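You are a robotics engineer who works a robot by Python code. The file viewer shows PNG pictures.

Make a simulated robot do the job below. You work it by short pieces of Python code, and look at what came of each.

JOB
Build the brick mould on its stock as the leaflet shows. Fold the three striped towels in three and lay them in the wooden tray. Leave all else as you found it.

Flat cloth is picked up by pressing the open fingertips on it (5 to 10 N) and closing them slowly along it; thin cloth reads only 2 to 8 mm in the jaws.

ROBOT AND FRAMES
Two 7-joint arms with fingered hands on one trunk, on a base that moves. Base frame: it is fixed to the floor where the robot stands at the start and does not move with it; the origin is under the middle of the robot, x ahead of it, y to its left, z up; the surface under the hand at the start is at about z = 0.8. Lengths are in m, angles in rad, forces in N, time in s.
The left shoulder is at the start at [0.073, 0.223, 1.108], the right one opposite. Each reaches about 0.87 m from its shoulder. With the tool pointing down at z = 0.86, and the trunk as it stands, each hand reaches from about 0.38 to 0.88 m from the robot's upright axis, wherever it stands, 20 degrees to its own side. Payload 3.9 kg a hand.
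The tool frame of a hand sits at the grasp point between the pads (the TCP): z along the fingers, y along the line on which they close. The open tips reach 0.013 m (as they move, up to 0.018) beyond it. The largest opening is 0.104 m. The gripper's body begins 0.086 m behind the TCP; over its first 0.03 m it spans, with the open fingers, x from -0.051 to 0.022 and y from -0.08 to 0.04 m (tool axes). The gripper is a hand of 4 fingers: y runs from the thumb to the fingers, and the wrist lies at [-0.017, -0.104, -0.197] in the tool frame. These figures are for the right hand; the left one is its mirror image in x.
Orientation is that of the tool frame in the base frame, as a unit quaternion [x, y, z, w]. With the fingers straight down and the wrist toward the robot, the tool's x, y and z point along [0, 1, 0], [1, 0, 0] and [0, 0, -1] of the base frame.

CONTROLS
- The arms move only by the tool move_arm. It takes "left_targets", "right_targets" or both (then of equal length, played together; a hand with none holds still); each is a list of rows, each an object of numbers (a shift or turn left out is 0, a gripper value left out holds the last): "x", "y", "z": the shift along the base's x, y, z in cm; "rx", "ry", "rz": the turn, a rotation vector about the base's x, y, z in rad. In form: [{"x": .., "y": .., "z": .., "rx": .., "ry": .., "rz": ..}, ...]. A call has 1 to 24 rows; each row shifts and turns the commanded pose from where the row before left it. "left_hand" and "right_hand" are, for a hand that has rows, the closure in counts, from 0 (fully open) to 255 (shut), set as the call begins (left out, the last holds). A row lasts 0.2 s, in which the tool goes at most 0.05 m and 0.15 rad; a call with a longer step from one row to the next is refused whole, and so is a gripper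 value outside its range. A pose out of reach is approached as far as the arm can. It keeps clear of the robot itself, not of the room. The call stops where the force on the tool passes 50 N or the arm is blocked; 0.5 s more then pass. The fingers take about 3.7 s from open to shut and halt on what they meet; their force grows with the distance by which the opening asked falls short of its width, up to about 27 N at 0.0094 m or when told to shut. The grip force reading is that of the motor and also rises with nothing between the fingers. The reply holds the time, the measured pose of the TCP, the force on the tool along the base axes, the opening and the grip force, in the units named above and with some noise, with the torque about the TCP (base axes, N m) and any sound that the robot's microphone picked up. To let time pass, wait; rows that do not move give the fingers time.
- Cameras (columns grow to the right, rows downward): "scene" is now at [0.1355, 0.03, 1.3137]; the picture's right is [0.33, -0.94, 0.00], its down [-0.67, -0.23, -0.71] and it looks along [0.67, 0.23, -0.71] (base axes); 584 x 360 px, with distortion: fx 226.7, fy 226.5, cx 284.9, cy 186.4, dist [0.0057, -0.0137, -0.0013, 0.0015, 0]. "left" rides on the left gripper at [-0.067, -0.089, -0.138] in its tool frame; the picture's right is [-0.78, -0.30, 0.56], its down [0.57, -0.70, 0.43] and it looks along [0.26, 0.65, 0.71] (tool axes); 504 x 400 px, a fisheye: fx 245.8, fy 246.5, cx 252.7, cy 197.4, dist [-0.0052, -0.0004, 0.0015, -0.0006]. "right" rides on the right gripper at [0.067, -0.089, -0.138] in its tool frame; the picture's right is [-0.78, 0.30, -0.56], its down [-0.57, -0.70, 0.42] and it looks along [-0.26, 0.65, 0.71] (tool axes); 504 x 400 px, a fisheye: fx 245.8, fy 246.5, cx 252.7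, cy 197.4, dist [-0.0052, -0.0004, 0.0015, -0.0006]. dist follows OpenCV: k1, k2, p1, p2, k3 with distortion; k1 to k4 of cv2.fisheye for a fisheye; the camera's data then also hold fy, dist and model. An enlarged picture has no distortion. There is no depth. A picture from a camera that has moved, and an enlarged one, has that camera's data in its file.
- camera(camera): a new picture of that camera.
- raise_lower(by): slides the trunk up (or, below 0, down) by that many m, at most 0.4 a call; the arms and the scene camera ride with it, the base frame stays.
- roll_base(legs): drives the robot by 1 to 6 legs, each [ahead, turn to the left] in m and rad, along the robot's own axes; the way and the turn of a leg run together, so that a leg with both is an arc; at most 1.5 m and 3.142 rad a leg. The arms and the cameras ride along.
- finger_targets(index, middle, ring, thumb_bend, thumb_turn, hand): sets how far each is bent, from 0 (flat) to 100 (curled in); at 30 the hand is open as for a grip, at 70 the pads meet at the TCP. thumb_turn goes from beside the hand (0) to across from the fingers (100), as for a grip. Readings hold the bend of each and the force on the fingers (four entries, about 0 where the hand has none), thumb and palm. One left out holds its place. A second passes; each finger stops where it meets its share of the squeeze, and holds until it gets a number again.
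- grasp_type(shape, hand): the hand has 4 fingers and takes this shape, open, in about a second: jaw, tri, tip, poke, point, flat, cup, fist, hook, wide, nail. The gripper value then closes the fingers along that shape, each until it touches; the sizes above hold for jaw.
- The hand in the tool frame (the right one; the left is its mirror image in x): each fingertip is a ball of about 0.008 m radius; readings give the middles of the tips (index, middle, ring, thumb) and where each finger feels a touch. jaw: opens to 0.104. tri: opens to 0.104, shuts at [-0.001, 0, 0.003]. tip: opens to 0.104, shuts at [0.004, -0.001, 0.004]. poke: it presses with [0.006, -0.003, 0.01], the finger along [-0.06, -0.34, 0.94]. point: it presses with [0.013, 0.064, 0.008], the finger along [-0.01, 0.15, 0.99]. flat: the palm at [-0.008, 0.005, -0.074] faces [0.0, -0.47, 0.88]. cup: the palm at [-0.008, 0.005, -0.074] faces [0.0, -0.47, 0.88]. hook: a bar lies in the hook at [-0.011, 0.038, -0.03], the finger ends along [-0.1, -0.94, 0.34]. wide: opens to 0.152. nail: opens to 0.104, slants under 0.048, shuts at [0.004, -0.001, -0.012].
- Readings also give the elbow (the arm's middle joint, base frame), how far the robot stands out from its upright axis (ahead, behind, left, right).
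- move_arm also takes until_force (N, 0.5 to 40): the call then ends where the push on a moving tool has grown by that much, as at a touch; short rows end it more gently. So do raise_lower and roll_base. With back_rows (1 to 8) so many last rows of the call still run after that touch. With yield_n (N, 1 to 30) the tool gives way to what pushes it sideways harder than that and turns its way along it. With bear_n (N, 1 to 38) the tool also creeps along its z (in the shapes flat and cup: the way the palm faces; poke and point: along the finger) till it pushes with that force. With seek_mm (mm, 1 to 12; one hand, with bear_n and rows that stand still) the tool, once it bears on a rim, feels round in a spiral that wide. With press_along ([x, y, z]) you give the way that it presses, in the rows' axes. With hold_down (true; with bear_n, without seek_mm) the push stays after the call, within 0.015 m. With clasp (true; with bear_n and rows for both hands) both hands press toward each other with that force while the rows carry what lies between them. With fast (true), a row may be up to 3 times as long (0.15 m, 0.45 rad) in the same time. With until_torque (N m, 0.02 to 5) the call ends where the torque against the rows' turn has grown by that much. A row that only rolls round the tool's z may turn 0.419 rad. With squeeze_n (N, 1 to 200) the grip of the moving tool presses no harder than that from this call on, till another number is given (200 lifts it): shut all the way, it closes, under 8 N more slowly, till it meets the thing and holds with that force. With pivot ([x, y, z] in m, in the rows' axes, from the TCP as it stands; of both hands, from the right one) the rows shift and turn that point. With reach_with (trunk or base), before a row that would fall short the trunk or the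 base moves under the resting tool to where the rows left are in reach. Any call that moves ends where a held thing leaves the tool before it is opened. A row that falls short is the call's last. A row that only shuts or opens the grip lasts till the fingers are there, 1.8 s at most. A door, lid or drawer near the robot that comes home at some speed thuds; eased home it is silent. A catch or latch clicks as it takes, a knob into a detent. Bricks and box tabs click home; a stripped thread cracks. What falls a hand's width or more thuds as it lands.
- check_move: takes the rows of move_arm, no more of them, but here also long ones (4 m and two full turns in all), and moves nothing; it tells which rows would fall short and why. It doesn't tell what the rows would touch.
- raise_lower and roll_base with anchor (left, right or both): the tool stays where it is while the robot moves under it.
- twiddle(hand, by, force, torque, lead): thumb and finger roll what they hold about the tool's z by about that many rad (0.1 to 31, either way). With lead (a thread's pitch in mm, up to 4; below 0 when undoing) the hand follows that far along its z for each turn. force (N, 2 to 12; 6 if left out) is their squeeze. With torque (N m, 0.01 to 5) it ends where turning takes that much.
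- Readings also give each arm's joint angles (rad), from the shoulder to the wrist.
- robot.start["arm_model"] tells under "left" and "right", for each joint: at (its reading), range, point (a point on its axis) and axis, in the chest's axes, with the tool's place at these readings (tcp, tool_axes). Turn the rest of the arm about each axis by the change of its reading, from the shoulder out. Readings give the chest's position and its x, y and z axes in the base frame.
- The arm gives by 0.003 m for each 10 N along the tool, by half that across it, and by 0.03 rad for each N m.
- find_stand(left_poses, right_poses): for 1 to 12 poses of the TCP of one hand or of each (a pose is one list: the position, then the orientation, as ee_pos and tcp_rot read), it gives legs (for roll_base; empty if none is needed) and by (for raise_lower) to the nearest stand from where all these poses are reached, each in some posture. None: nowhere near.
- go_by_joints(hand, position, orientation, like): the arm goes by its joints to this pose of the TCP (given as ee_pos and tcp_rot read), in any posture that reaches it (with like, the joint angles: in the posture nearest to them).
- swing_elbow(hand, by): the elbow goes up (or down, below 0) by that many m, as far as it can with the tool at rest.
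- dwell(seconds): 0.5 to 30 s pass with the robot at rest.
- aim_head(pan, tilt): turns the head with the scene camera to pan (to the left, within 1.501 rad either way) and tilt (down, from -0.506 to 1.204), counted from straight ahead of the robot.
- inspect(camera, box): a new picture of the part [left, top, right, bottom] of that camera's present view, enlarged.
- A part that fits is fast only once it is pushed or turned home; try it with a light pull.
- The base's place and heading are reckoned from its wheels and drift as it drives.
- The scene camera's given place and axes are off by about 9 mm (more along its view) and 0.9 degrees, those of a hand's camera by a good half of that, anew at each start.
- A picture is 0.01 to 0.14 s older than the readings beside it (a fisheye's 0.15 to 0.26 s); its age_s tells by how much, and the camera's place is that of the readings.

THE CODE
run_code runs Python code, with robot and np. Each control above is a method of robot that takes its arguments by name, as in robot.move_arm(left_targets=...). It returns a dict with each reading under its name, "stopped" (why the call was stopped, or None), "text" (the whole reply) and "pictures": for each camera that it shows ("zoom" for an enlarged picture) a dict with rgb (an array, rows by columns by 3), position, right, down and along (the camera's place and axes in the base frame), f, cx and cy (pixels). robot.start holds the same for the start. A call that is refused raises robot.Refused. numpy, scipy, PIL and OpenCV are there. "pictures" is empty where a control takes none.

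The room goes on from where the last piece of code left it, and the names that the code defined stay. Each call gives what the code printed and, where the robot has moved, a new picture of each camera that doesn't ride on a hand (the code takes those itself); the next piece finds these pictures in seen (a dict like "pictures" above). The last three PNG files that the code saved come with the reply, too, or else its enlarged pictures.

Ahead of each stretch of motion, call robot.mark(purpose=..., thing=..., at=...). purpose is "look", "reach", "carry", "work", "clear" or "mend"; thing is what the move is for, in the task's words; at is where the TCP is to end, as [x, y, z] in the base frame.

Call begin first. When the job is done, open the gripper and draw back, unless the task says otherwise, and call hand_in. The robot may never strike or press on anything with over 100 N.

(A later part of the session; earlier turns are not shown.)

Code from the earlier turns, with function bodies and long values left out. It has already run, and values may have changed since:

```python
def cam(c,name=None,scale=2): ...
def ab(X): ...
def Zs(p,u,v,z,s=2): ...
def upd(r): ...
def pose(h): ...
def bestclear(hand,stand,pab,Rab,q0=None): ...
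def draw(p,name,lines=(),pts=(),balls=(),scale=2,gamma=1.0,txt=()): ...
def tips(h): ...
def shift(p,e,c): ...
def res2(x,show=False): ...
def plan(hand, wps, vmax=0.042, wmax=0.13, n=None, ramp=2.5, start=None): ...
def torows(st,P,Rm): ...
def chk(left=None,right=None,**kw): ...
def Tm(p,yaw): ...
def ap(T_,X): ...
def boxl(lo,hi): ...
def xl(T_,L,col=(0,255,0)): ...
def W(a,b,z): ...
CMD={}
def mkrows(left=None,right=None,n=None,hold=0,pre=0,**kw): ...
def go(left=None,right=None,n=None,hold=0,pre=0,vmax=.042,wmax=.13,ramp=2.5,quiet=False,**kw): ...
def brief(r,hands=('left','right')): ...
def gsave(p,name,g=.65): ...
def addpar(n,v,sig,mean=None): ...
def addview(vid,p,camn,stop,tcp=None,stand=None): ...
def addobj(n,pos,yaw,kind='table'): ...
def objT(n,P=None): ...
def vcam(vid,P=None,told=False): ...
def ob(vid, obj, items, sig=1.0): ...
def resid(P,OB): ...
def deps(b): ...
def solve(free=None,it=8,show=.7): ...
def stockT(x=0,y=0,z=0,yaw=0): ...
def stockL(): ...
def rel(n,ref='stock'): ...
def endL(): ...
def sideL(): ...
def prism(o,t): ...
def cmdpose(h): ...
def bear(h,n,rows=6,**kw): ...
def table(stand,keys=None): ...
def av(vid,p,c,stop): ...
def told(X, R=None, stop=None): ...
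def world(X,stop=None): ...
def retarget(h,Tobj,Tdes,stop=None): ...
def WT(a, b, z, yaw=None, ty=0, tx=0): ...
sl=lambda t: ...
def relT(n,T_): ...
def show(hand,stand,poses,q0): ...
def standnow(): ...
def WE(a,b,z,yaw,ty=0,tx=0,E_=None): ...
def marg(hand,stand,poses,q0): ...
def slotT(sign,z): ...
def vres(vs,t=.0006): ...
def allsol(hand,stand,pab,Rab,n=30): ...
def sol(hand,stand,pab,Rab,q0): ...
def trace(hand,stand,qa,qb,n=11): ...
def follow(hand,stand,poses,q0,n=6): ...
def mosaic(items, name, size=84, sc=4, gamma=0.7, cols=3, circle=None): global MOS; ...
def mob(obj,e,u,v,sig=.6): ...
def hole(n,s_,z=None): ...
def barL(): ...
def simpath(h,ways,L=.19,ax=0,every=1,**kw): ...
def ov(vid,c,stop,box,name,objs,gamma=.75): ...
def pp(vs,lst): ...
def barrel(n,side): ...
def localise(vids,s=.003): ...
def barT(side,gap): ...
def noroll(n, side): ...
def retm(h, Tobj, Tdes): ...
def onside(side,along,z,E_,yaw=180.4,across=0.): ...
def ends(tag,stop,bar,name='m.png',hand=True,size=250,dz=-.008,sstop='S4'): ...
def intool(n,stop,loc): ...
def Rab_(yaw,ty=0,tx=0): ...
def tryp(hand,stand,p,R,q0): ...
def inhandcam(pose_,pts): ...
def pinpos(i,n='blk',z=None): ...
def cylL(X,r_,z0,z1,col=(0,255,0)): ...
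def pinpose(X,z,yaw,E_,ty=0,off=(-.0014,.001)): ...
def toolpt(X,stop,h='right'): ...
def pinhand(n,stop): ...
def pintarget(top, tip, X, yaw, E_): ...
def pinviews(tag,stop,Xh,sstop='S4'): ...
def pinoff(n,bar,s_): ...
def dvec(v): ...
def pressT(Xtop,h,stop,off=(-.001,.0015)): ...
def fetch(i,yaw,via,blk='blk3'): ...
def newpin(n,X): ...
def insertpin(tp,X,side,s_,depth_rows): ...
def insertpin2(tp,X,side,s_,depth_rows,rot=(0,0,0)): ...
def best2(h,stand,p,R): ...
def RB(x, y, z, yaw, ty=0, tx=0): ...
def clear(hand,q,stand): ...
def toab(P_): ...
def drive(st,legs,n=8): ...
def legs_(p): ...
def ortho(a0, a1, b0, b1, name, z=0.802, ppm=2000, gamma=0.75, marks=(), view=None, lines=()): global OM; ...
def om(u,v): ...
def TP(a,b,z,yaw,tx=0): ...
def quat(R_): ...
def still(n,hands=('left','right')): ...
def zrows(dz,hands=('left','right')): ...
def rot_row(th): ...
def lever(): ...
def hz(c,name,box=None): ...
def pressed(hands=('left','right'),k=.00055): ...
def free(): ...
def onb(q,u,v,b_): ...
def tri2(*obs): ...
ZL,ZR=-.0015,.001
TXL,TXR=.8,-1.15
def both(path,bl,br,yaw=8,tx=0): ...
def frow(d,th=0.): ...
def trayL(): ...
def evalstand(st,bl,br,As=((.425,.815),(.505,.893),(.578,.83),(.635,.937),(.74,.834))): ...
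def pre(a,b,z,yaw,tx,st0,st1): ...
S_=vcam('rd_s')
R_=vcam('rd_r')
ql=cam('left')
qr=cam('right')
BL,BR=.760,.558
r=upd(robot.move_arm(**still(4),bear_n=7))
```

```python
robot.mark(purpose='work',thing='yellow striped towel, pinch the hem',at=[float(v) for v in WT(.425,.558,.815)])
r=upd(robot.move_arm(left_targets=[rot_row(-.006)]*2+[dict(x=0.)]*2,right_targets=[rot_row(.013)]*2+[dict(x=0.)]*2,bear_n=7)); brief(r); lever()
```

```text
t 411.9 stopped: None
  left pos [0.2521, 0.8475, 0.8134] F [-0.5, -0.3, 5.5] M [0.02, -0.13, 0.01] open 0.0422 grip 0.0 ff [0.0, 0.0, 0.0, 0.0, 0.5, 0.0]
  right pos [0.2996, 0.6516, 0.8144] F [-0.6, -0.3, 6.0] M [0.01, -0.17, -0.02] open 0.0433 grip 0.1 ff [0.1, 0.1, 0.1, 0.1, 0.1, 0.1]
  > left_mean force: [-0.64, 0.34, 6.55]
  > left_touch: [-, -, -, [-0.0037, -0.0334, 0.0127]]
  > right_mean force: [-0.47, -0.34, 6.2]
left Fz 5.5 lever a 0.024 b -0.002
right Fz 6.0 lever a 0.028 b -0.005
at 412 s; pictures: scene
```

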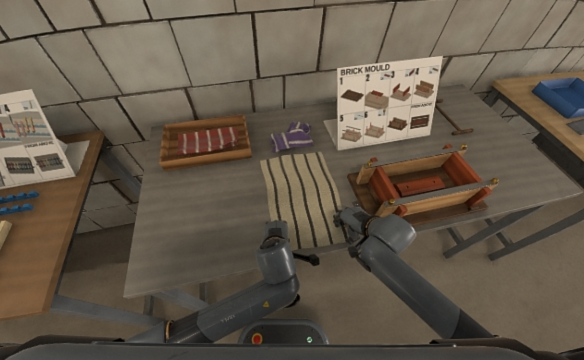

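```python
r=upd(robot.move_arm(left_targets=[rot_row(-.012)]+[dict(x=0.)]*8,right_targets=[rot_row(-.012)]+[dict(x=0.)]*8,bear_n=7,left_hand=255,right_hand=255,squeeze_n=20)); brief(r); lever()
hz('left','hl.png'); hz('right','hr.png');
ortho(.34,.85,.40,.90,'y.png',z=.802,ppm=2000);
```

```text
t 414.2 stopped: None
  left pos [0.2523, 0.8464, 0.8144] F [1.3, -0.8, 8.6] M [-0.03, -0.01, 0.0] open 0.0 grip 20.1 ff [0.1, 0.0, 0.1, 0.1, 0.0, 0.1]
  right pos [0.3, 0.6524, 0.8153] F [0.9, 1.7, 6.1] M [-0.04, -0.07, -0.03] open 0.0 grip 15.0 ff [0.1, 0.1, 0.0, 0.1, 0.8, 0.0]
  > left_mean force: [-0.04, -1.08, 7.28]
  > right_mean force: [-0.84, 1.04, 7.22]
  > right_touch: [-, -, -, [0.0031, -0.0173, 0.0141]]
left Fz 8.6 lever a 0.000 b -0.004
right Fz 6.1 lever a 0.010 b -0.009
at 415 s; pictures: scene, hl.png, hr.png, y.png
```

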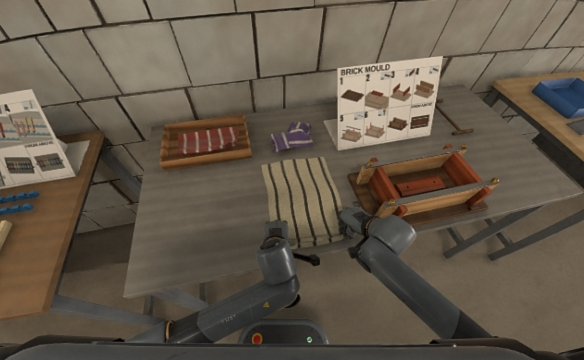

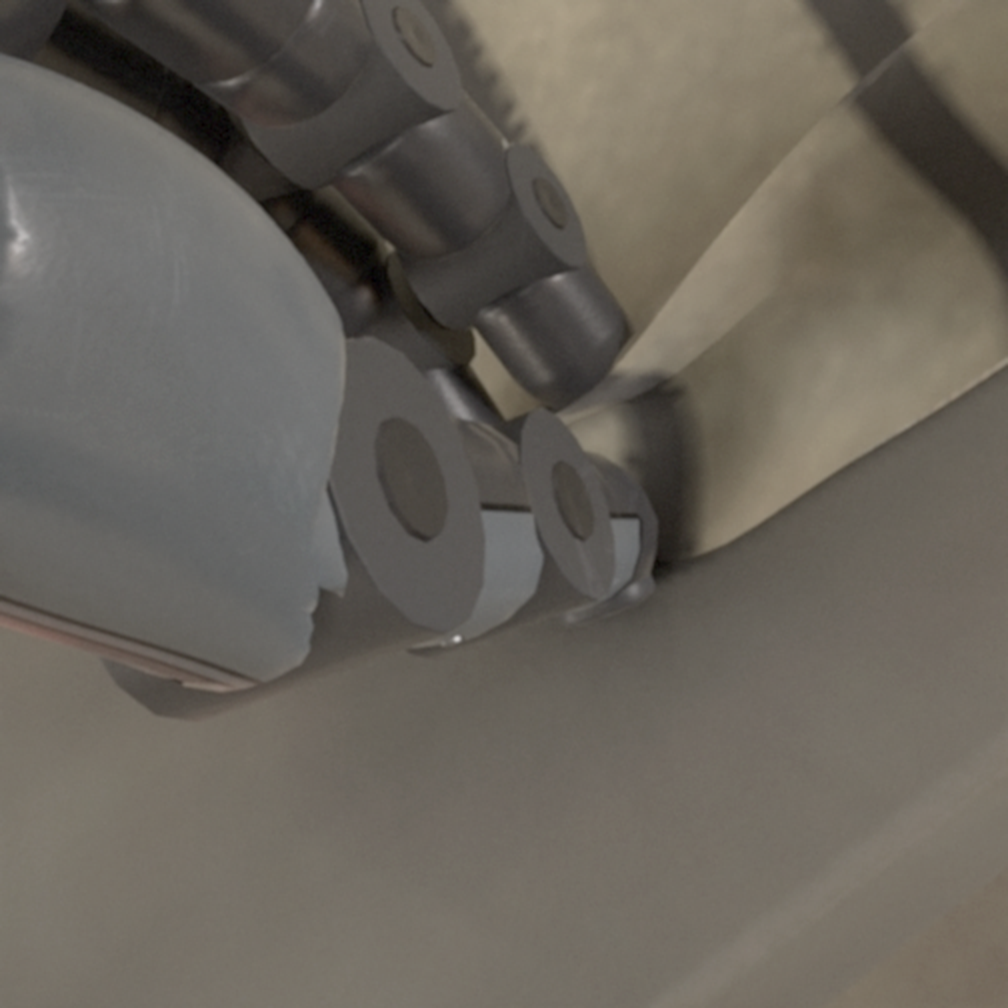

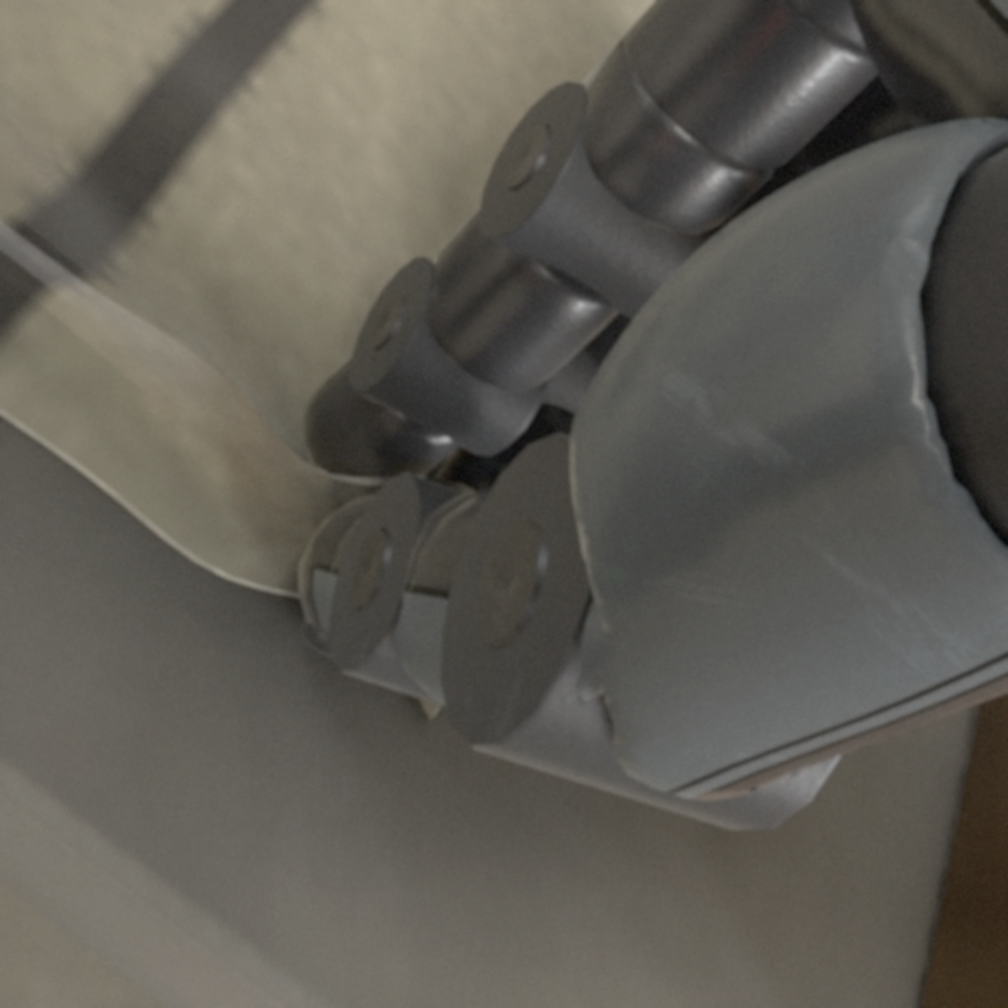

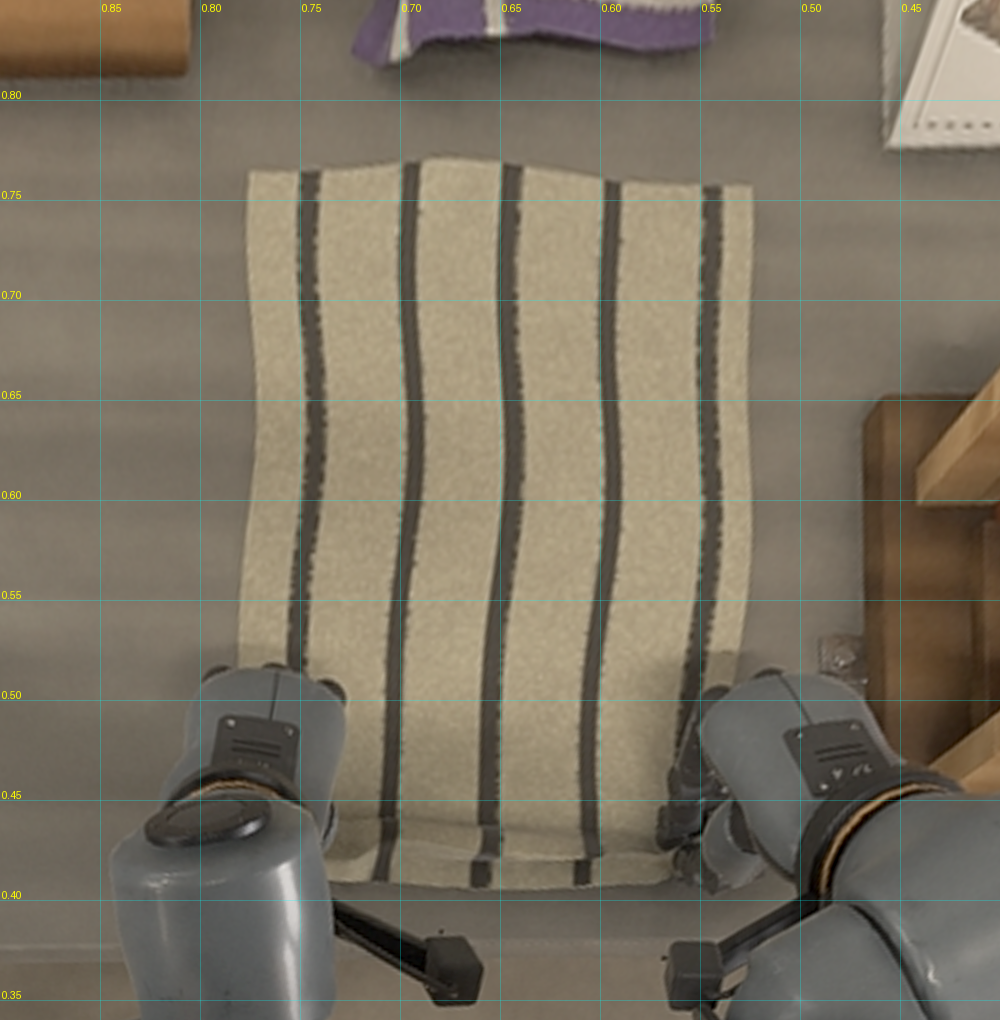

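```python
def both2(path,yaw=8):
    # path rows: (a,z,bl,br[,tx])
    g=lambda p_:(p_[4] if len(p_)>4 else 0)
    return dict(left=[TP(p_[0],p_[2],p_[1]+ZL,-yaw,g(p_)+TXL) for p_ in path],right=[TP(p_[0],p_[3],p_[1]+ZR,yaw,g(p_)+TXR) for p_ in path])
robot.mark(purpose='work',thing='yellow striped towel, first fold',at=[float(v) for v in WT(.578,.553,.832)])
pressed()
r=go(**both2([(.432,.85,.76,.558),(.465,.885,.759,.557),(.505,.893,.757,.555),(.55,.872,.755,.553),(.578,.832,.753,.551)]),vmax=.025); free()
ortho(.34,.85,.40,.90,'y.png',z=.802,ppm=2000);
hz('left','hl.png',[120,130,380,390]); hz('right','hr.png',[125,130,385,390]);
```

```text
t 417.4 stopped: None
  left pos [0.4028, 0.877, 0.8296] F [0.3, -1.1, 0.0] M [-0.03, 0.01, 0.0] open 0.0 grip 20.2 ff [0.1, 0.0, 0.0, 0.1, 0.0, 0.0]
  right pos [0.4478, 0.6781, 0.8318] F [-0.4, 1.2, 0.0] M [0.0, -0.02, -0.02] open 0.0 grip 19.7 ff [0.0, 0.1, 0.0, 0.0, 0.0, 0.1]
at 417 s; pictures: scene, y.png, hl.png, hr.png
```

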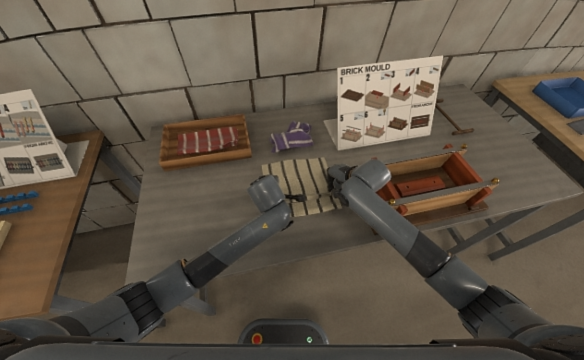

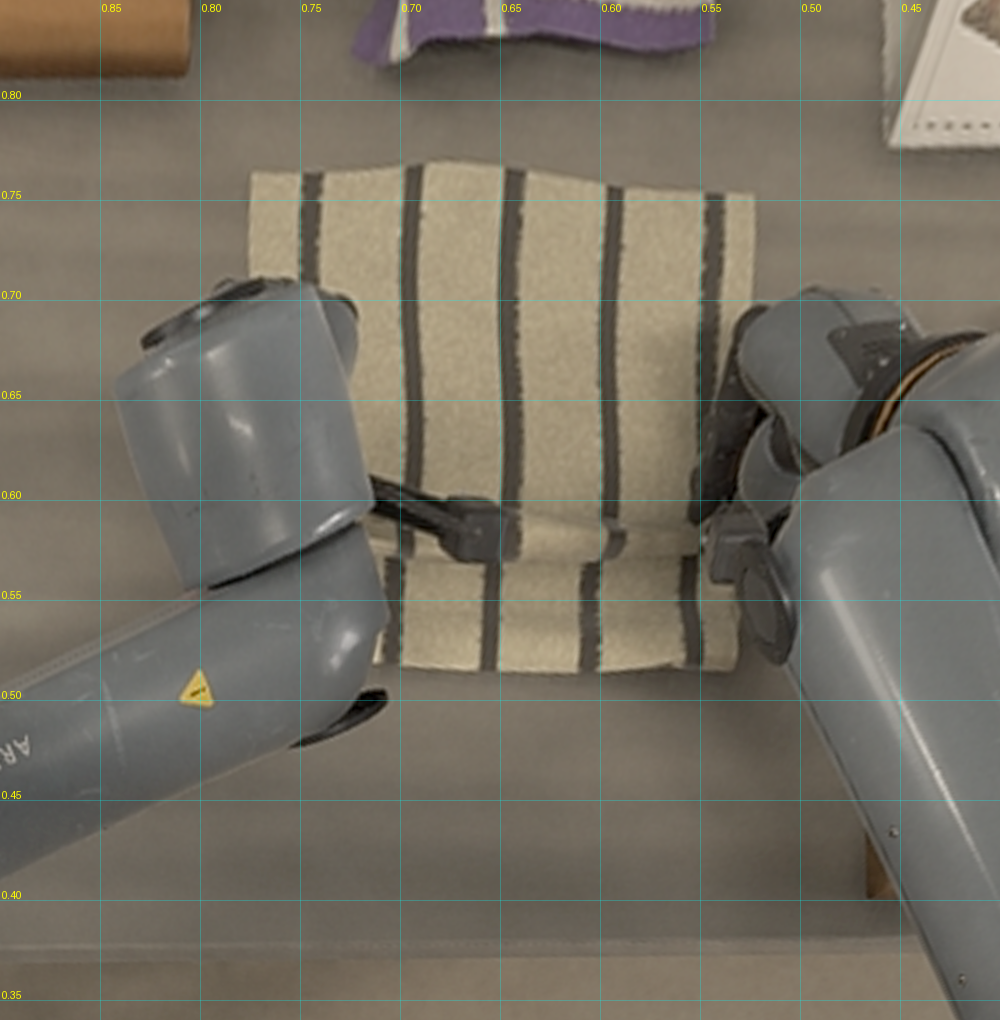

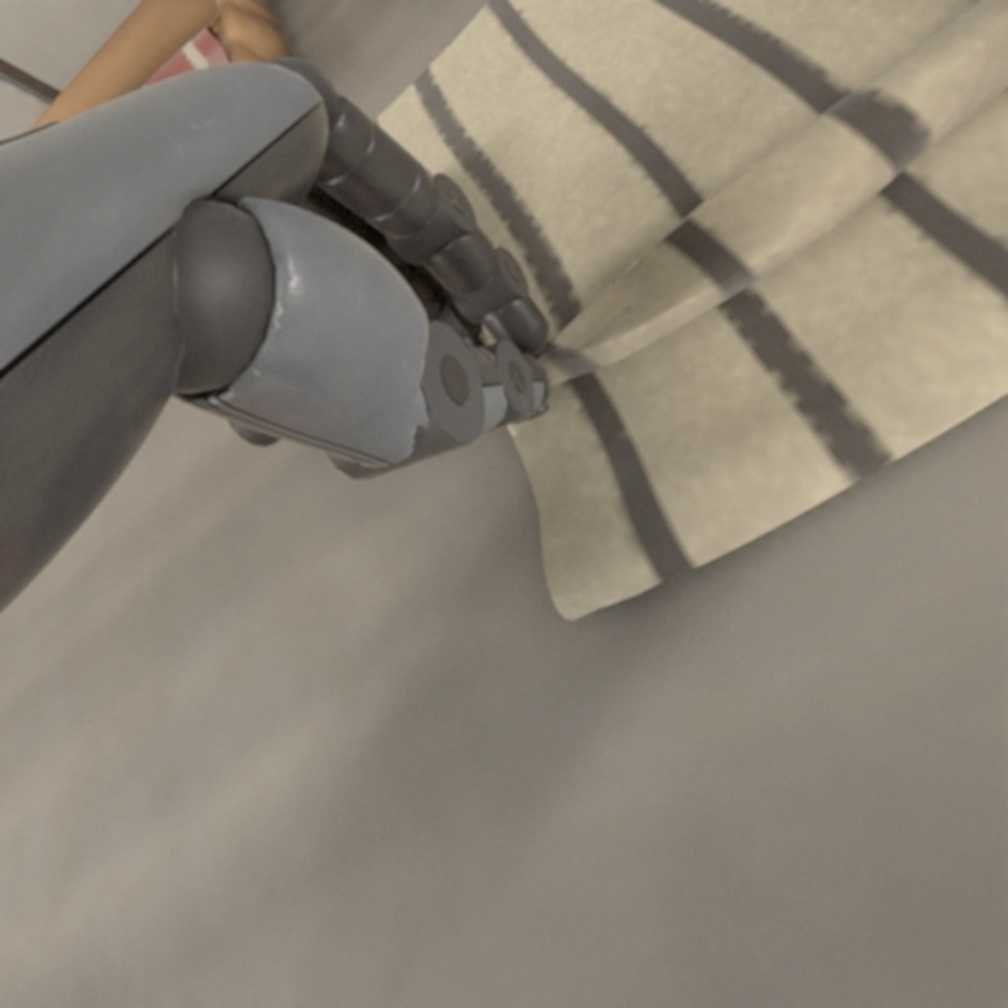

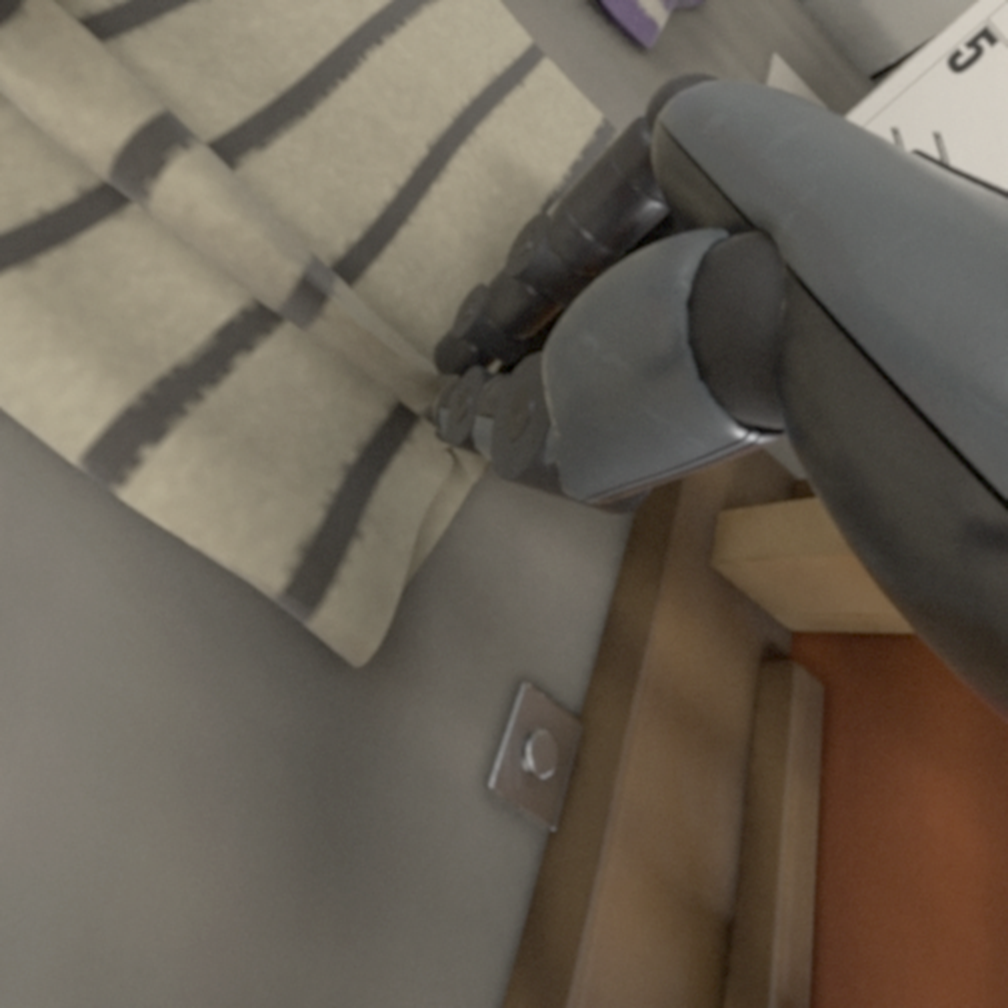

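```python
robot.mark(purpose='reach',thing='yellow striped towel, first fold edge',at=[float(v) for v in WT(.515,.555,.817)])
r=upd(robot.move_arm(**still(5),left_hand=150,right_hand=150)); brief(r)
r=go(**both2([(.567,.847,.754,.552),(.524,.846,.757,.555,-3)]),vmax=.025)
ortho(.42,.80,.46,.84,'y.png',z=.81,ppm=2500);
q=hz('left','hl.png',[120,130,380,390]); av('y1l',q,'left','L50'); q=hz('right','hr.png',[125,130,385,390]); av('y1r',q,'right','R50')
```

```text
t 419.3 stopped: None
  left pos [0.4025, 0.8771, 0.8299] F [0.1, -0.1, -0.2] M [0.0, 0.0, 0.0] open 0.0422 grip 0.1 ff [0.1, 0.1, 0.1, 0.0, 0.0, 0.0]
  right pos [0.4474, 0.6778, 0.832] F [-0.2, 0.1, -0.1] M [-0.02, -0.02, -0.02] open 0.0422 grip 0.2 ff [0.1, 0.1, 0.0, 0.0, 0.0, 0.1]
  > left_mean force: [0.15, -0.22, -0.12]
  > right_mean force: [-0.27, 0.33, -0.02]
t 420.7 stopped: None
  left pos [0.3488, 0.8686, 0.8441] F [0.0, -0.1, -0.1] M [0.02, -0.01, 0.01] open 0.0422 grip 0.1 ff [0.0, 0.0, 0.0, 0.1, 0.1, 0.1]
  right pos [0.3938, 0.6695, 0.8457] F [-0.4, 0.0, -0.2] M [0.0, -0.05, -0.02] open 0.0422 grip 0.1 ff [0.1, 0.0, 0.0, 0.0, 0.1, 0.1]
at 421 s; pictures: scene, y.png, hl.png, hr.png
```

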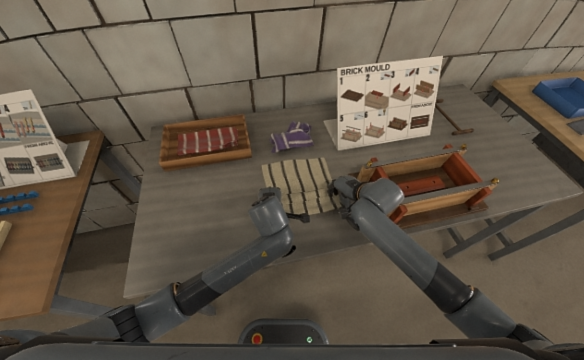

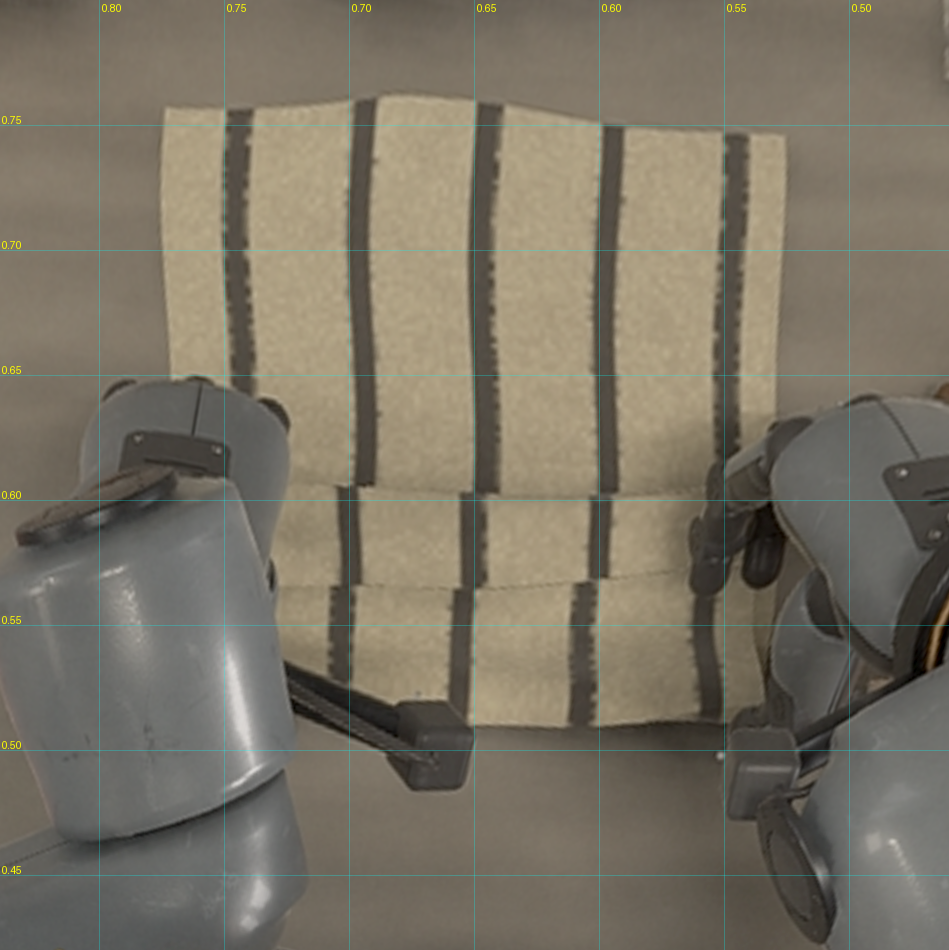

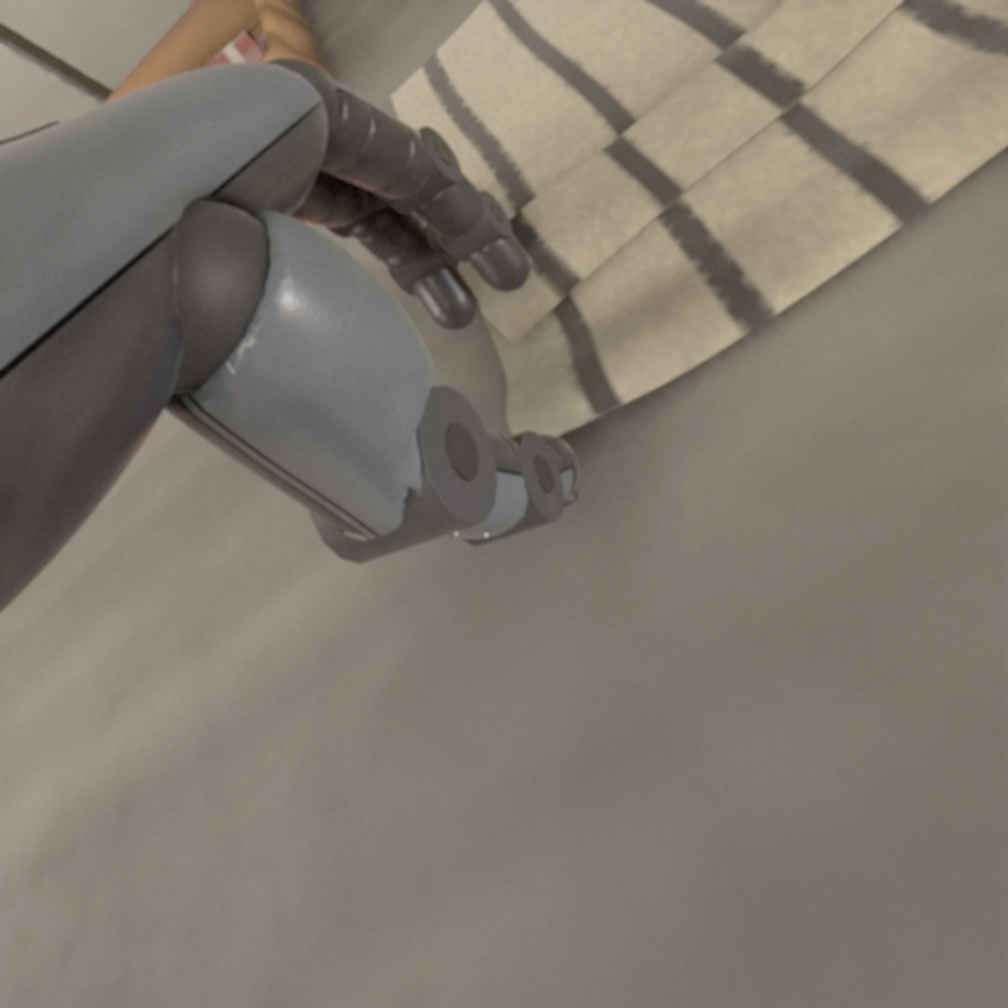

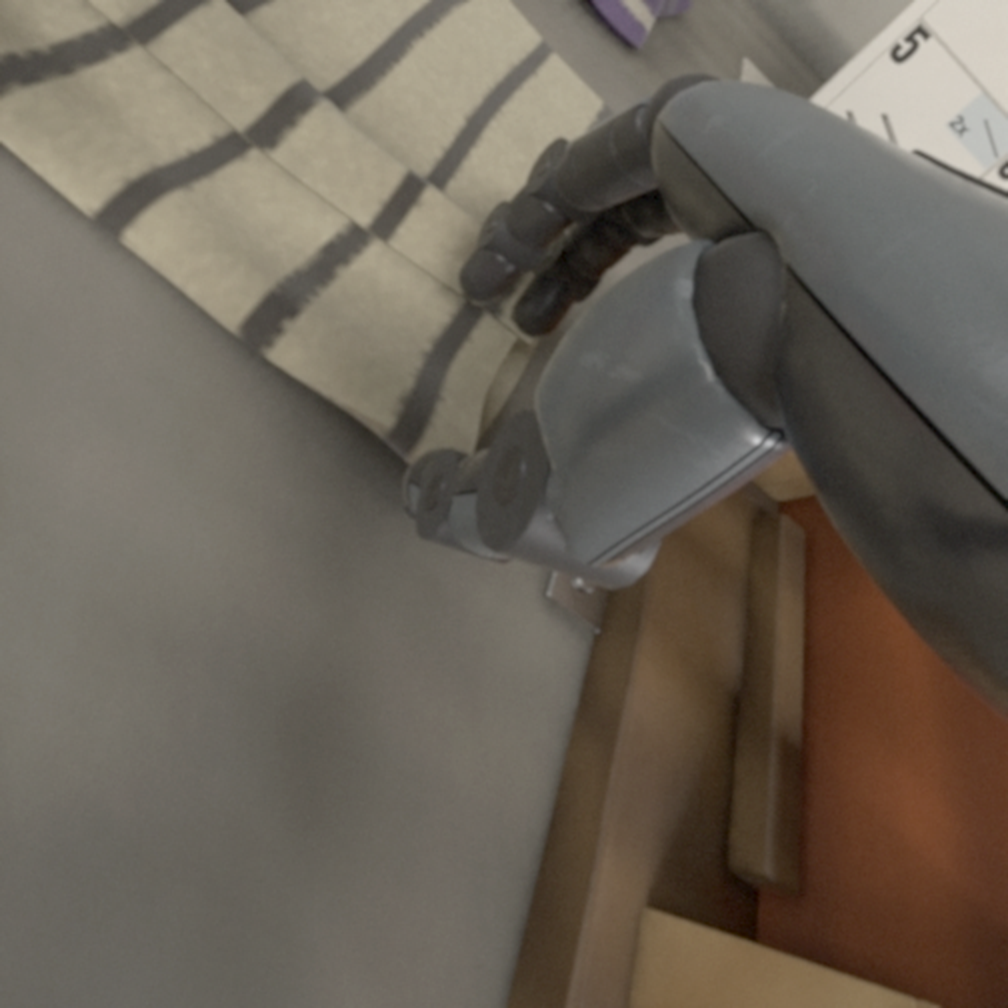

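```python
L_=vcam('y1l'); R_=vcam('y1r')
print(tri2((L_,912,216),(R_,108,230)))
for z_ in(.808,.814,.82): print(z_,[ab(Zs(L_,u,v,z_)).round(3) for u,v in((607,411),(755,323),(912,216))],[ab(Zs(R_,u,v,z_)).round(3) for u,v in((400,448),(252,343),(108,230))])
print('tail',[ab(Zs(L_,u,v,.808)).round(3) for u,v in((513,342),(570,290),(525,208),(392,97),(430,60))],[ab(Zs(R_,u,v,.808)).round(3) for u,v in((530,343),(475,305),(605,110),(545,45))])
```

```text
(array([0.5099, 0.6533, 0.8008]), np.float64(0.0023))
0.808 [array([0.514, 0.751, 0.808]), array([0.507, 0.703, 0.808]), array([0.504, 0.656, 0.808])] [array([0.51 , 0.553, 0.808]), array([0.508, 0.604, 0.808]), array([0.509, 0.652, 0.808])]
0.814 [array([0.511, 0.749, 0.814]), array([0.504, 0.703, 0.814]), array([0.501, 0.657, 0.814])] [array([0.507, 0.555, 0.814]), array([0.505, 0.605, 0.814]), array([0.506, 0.65 , 0.814])]
0.82 [array([0.508, 0.747, 0.82 ]), array([0.501, 0.703, 0.82 ]), array([0.498, 0.659, 0.82 ])] [array([0.504, 0.557, 0.82 ]), array([0.502, 0.605, 0.82 ]), array([0.503, 0.648, 0.82 ])]
tail [array([0.556, 0.767, 0.808]), array([0.557, 0.741, 0.808]), array([0.602, 0.738, 0.808]), array([0.737, 0.767, 0.808]), array([0.737, 0.738, 0.808])] [array([0.573, 0.529, 0.808]), array([0.57 , 0.554, 0.808]), array([0.734, 0.543, 0.808]), array([0.739, 0.59 , 0.808])]
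at 421 s; pictures: none, as the robot has not moved
```

```python
r=go(**both2([(.519,.8165,.753,.555,-3.5)]),vmax=.015)
robot.mark(purpose='work',thing='yellow striped towel, pinch the first fold',at=[float(v) for v in WT(.519,.555,.817)])
r=upd(robot.move_arm(**still(9),left_hand=255,right_hand=255,squeeze_n=20)); brief(r)
ortho(.42,.80,.46,.84,'y.png',z=.81,ppm=2500);
hz('left','hl.png'); hz('right','hr.png');
```

```text
t 421.9 stopped: None
  left pos [0.3455, 0.8639, 0.8148] F [-0.1, 0.0, 0.0] M [-0.01, -0.01, -0.01] open 0.0422 grip 0.1 ff [0.0, 0.0, 0.0, 0.1, 0.0, 0.1]
  right pos [0.3892, 0.6684, 0.8165] F [-0.3, -0.4, 0.3] M [0.05, 0.01, 0.03] open 0.0422 grip 0.1 ff [0.0, 0.1, 0.0, 0.0, 0.4, 0.0]
  > right_touch: [-, -, -, [0.0043, -0.0349, 0.0133]]
t 426.0 stopped: None
  left pos [0.3449, 0.8633, 0.8168] F [0.6, -0.9, 3.0] M [0.02, 0.0, 0.02] open 0.0 grip 20.3 ff [0.1, 0.0, 0.0, 0.0, 0.0, 0.0]
  right pos [0.3891, 0.6685, 0.8173] F [-0.4, 1.0, 1.9] M [0.08, -0.02, 0.02] open 0.0 grip 20.0 ff [0.0, 0.0, 0.0, 0.0, 0.1, 0.0]
  > left_mean force: [0.44, -0.5, 1.81]
  > right_mean force: [-0.44, 0.31, 1.14]
at 426 s; pictures: scene, y.png, hl.png, hr.png
```

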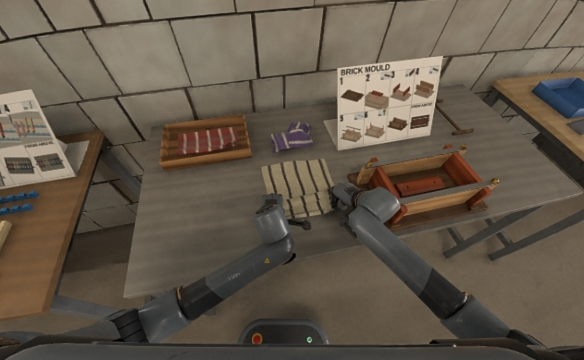

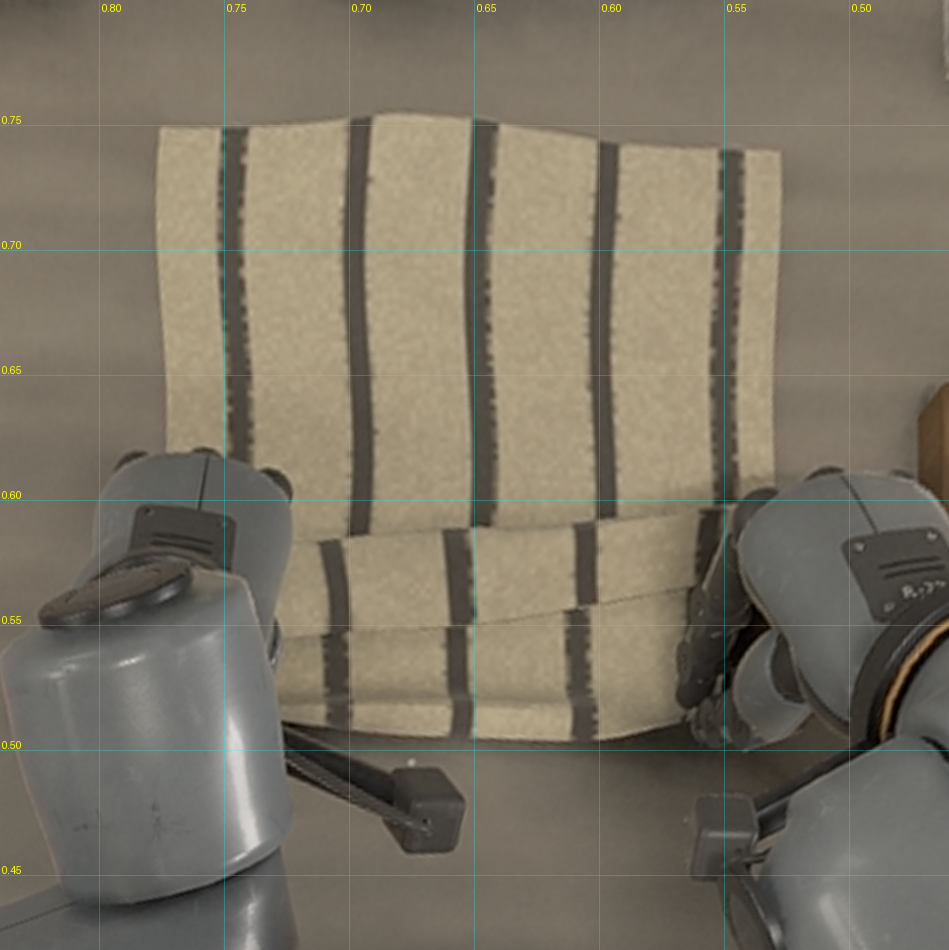

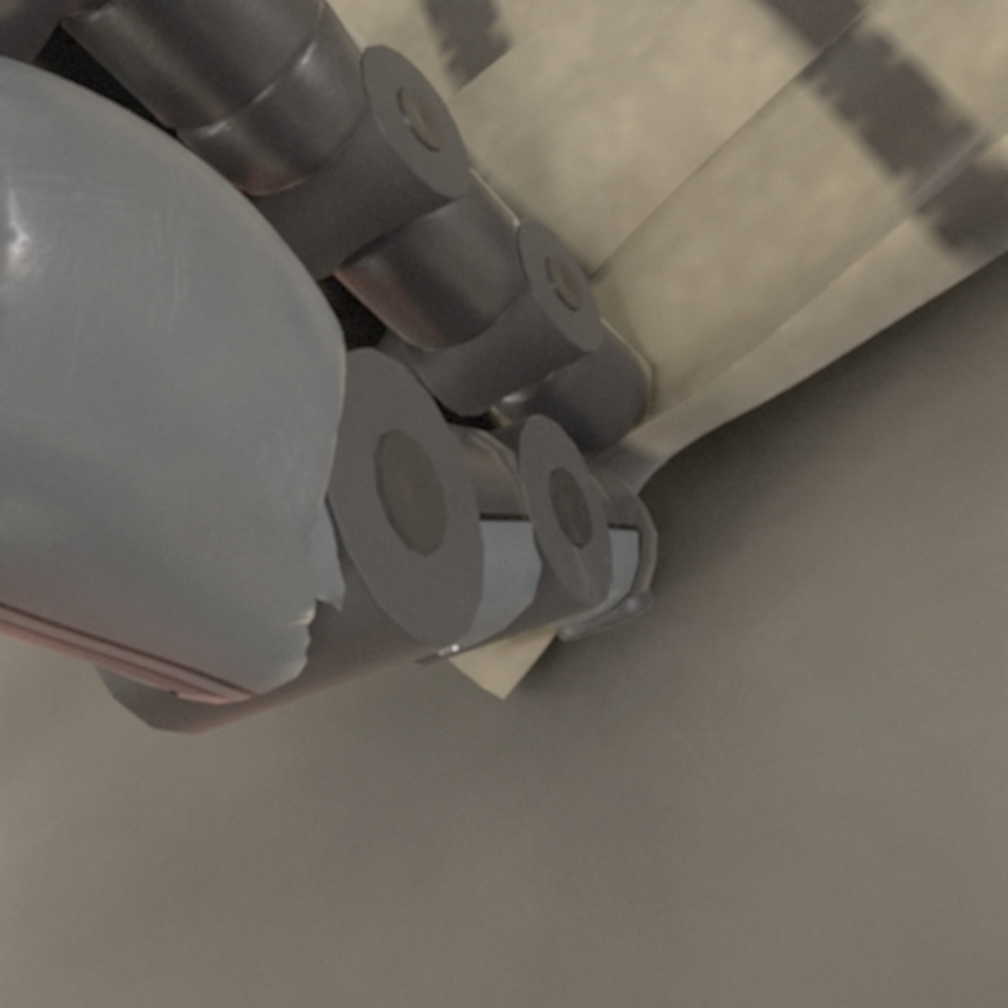

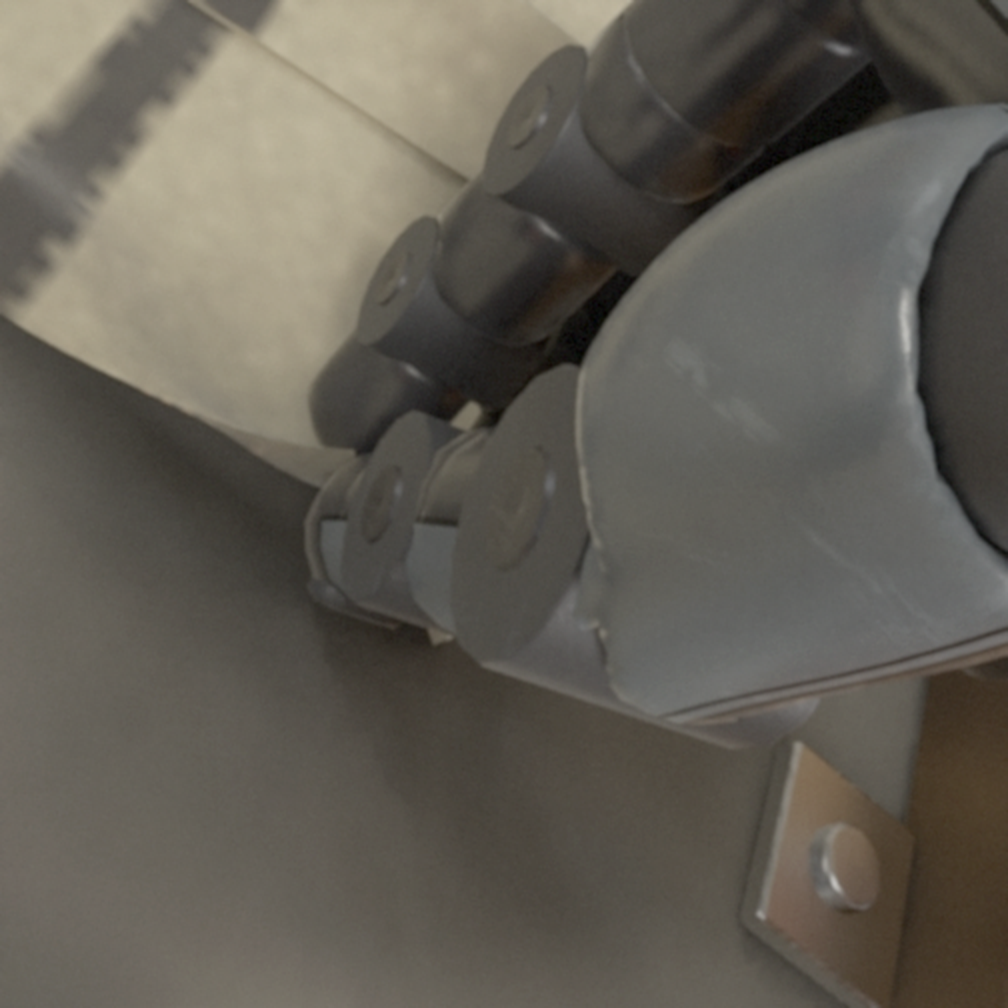

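```python
robot.mark(purpose='work',thing='yellow striped towel, second fold',at=[float(v) for v in WT(.73,.552,.834)])
pressed()
pl_=[(.530,.86,.753),(.575,.912,.753),(.633,.939,.753),(.688,.897,.752),(.735,.834,.752)]
pr_=[(.530,.86,.555),(.574,.910,.554),(.630,.935,.554),(.683,.894,.553),(.727,.834,.553)]
r=go(left=[TP(a_,b_,z_+ZL,-8,TXL) for a_,z_,b_ in pl_],right=[TP(a_,b_,z_+ZR,8,TXR) for a_,z_,b_ in pr_],vmax=.028); free()
ortho(.50,.84,.46,.84,'y.png',z=.81,ppm=2500);
q=hz('left','hl.png',[120,130,380,390]); av('y2l',q,'left','L50'); q=hz('right','hr.png',[125,130,385,390]); av('y2r',q,'right','R50')
```

```text
t 429.3 stopped: None
  left pos [0.5566, 0.9108, 0.833] F [0.2, -2.2, 0.0] M [0.02, -0.03, 0.03] open 0.0 grip 19.8 ff [0.0, 0.0, 0.1, 0.0, 0.0, 0.0]
  right pos [0.5932, 0.7149, 0.8352] F [-0.6, 2.0, 0.2] M [0.01, -0.01, -0.03] open 0.0 grip 20.0 ff [0.0, 0.0, 0.0, 0.1, 0.1, 0.0]
at 429 s; pictures: scene, y.png, hl.png, hr.png
```

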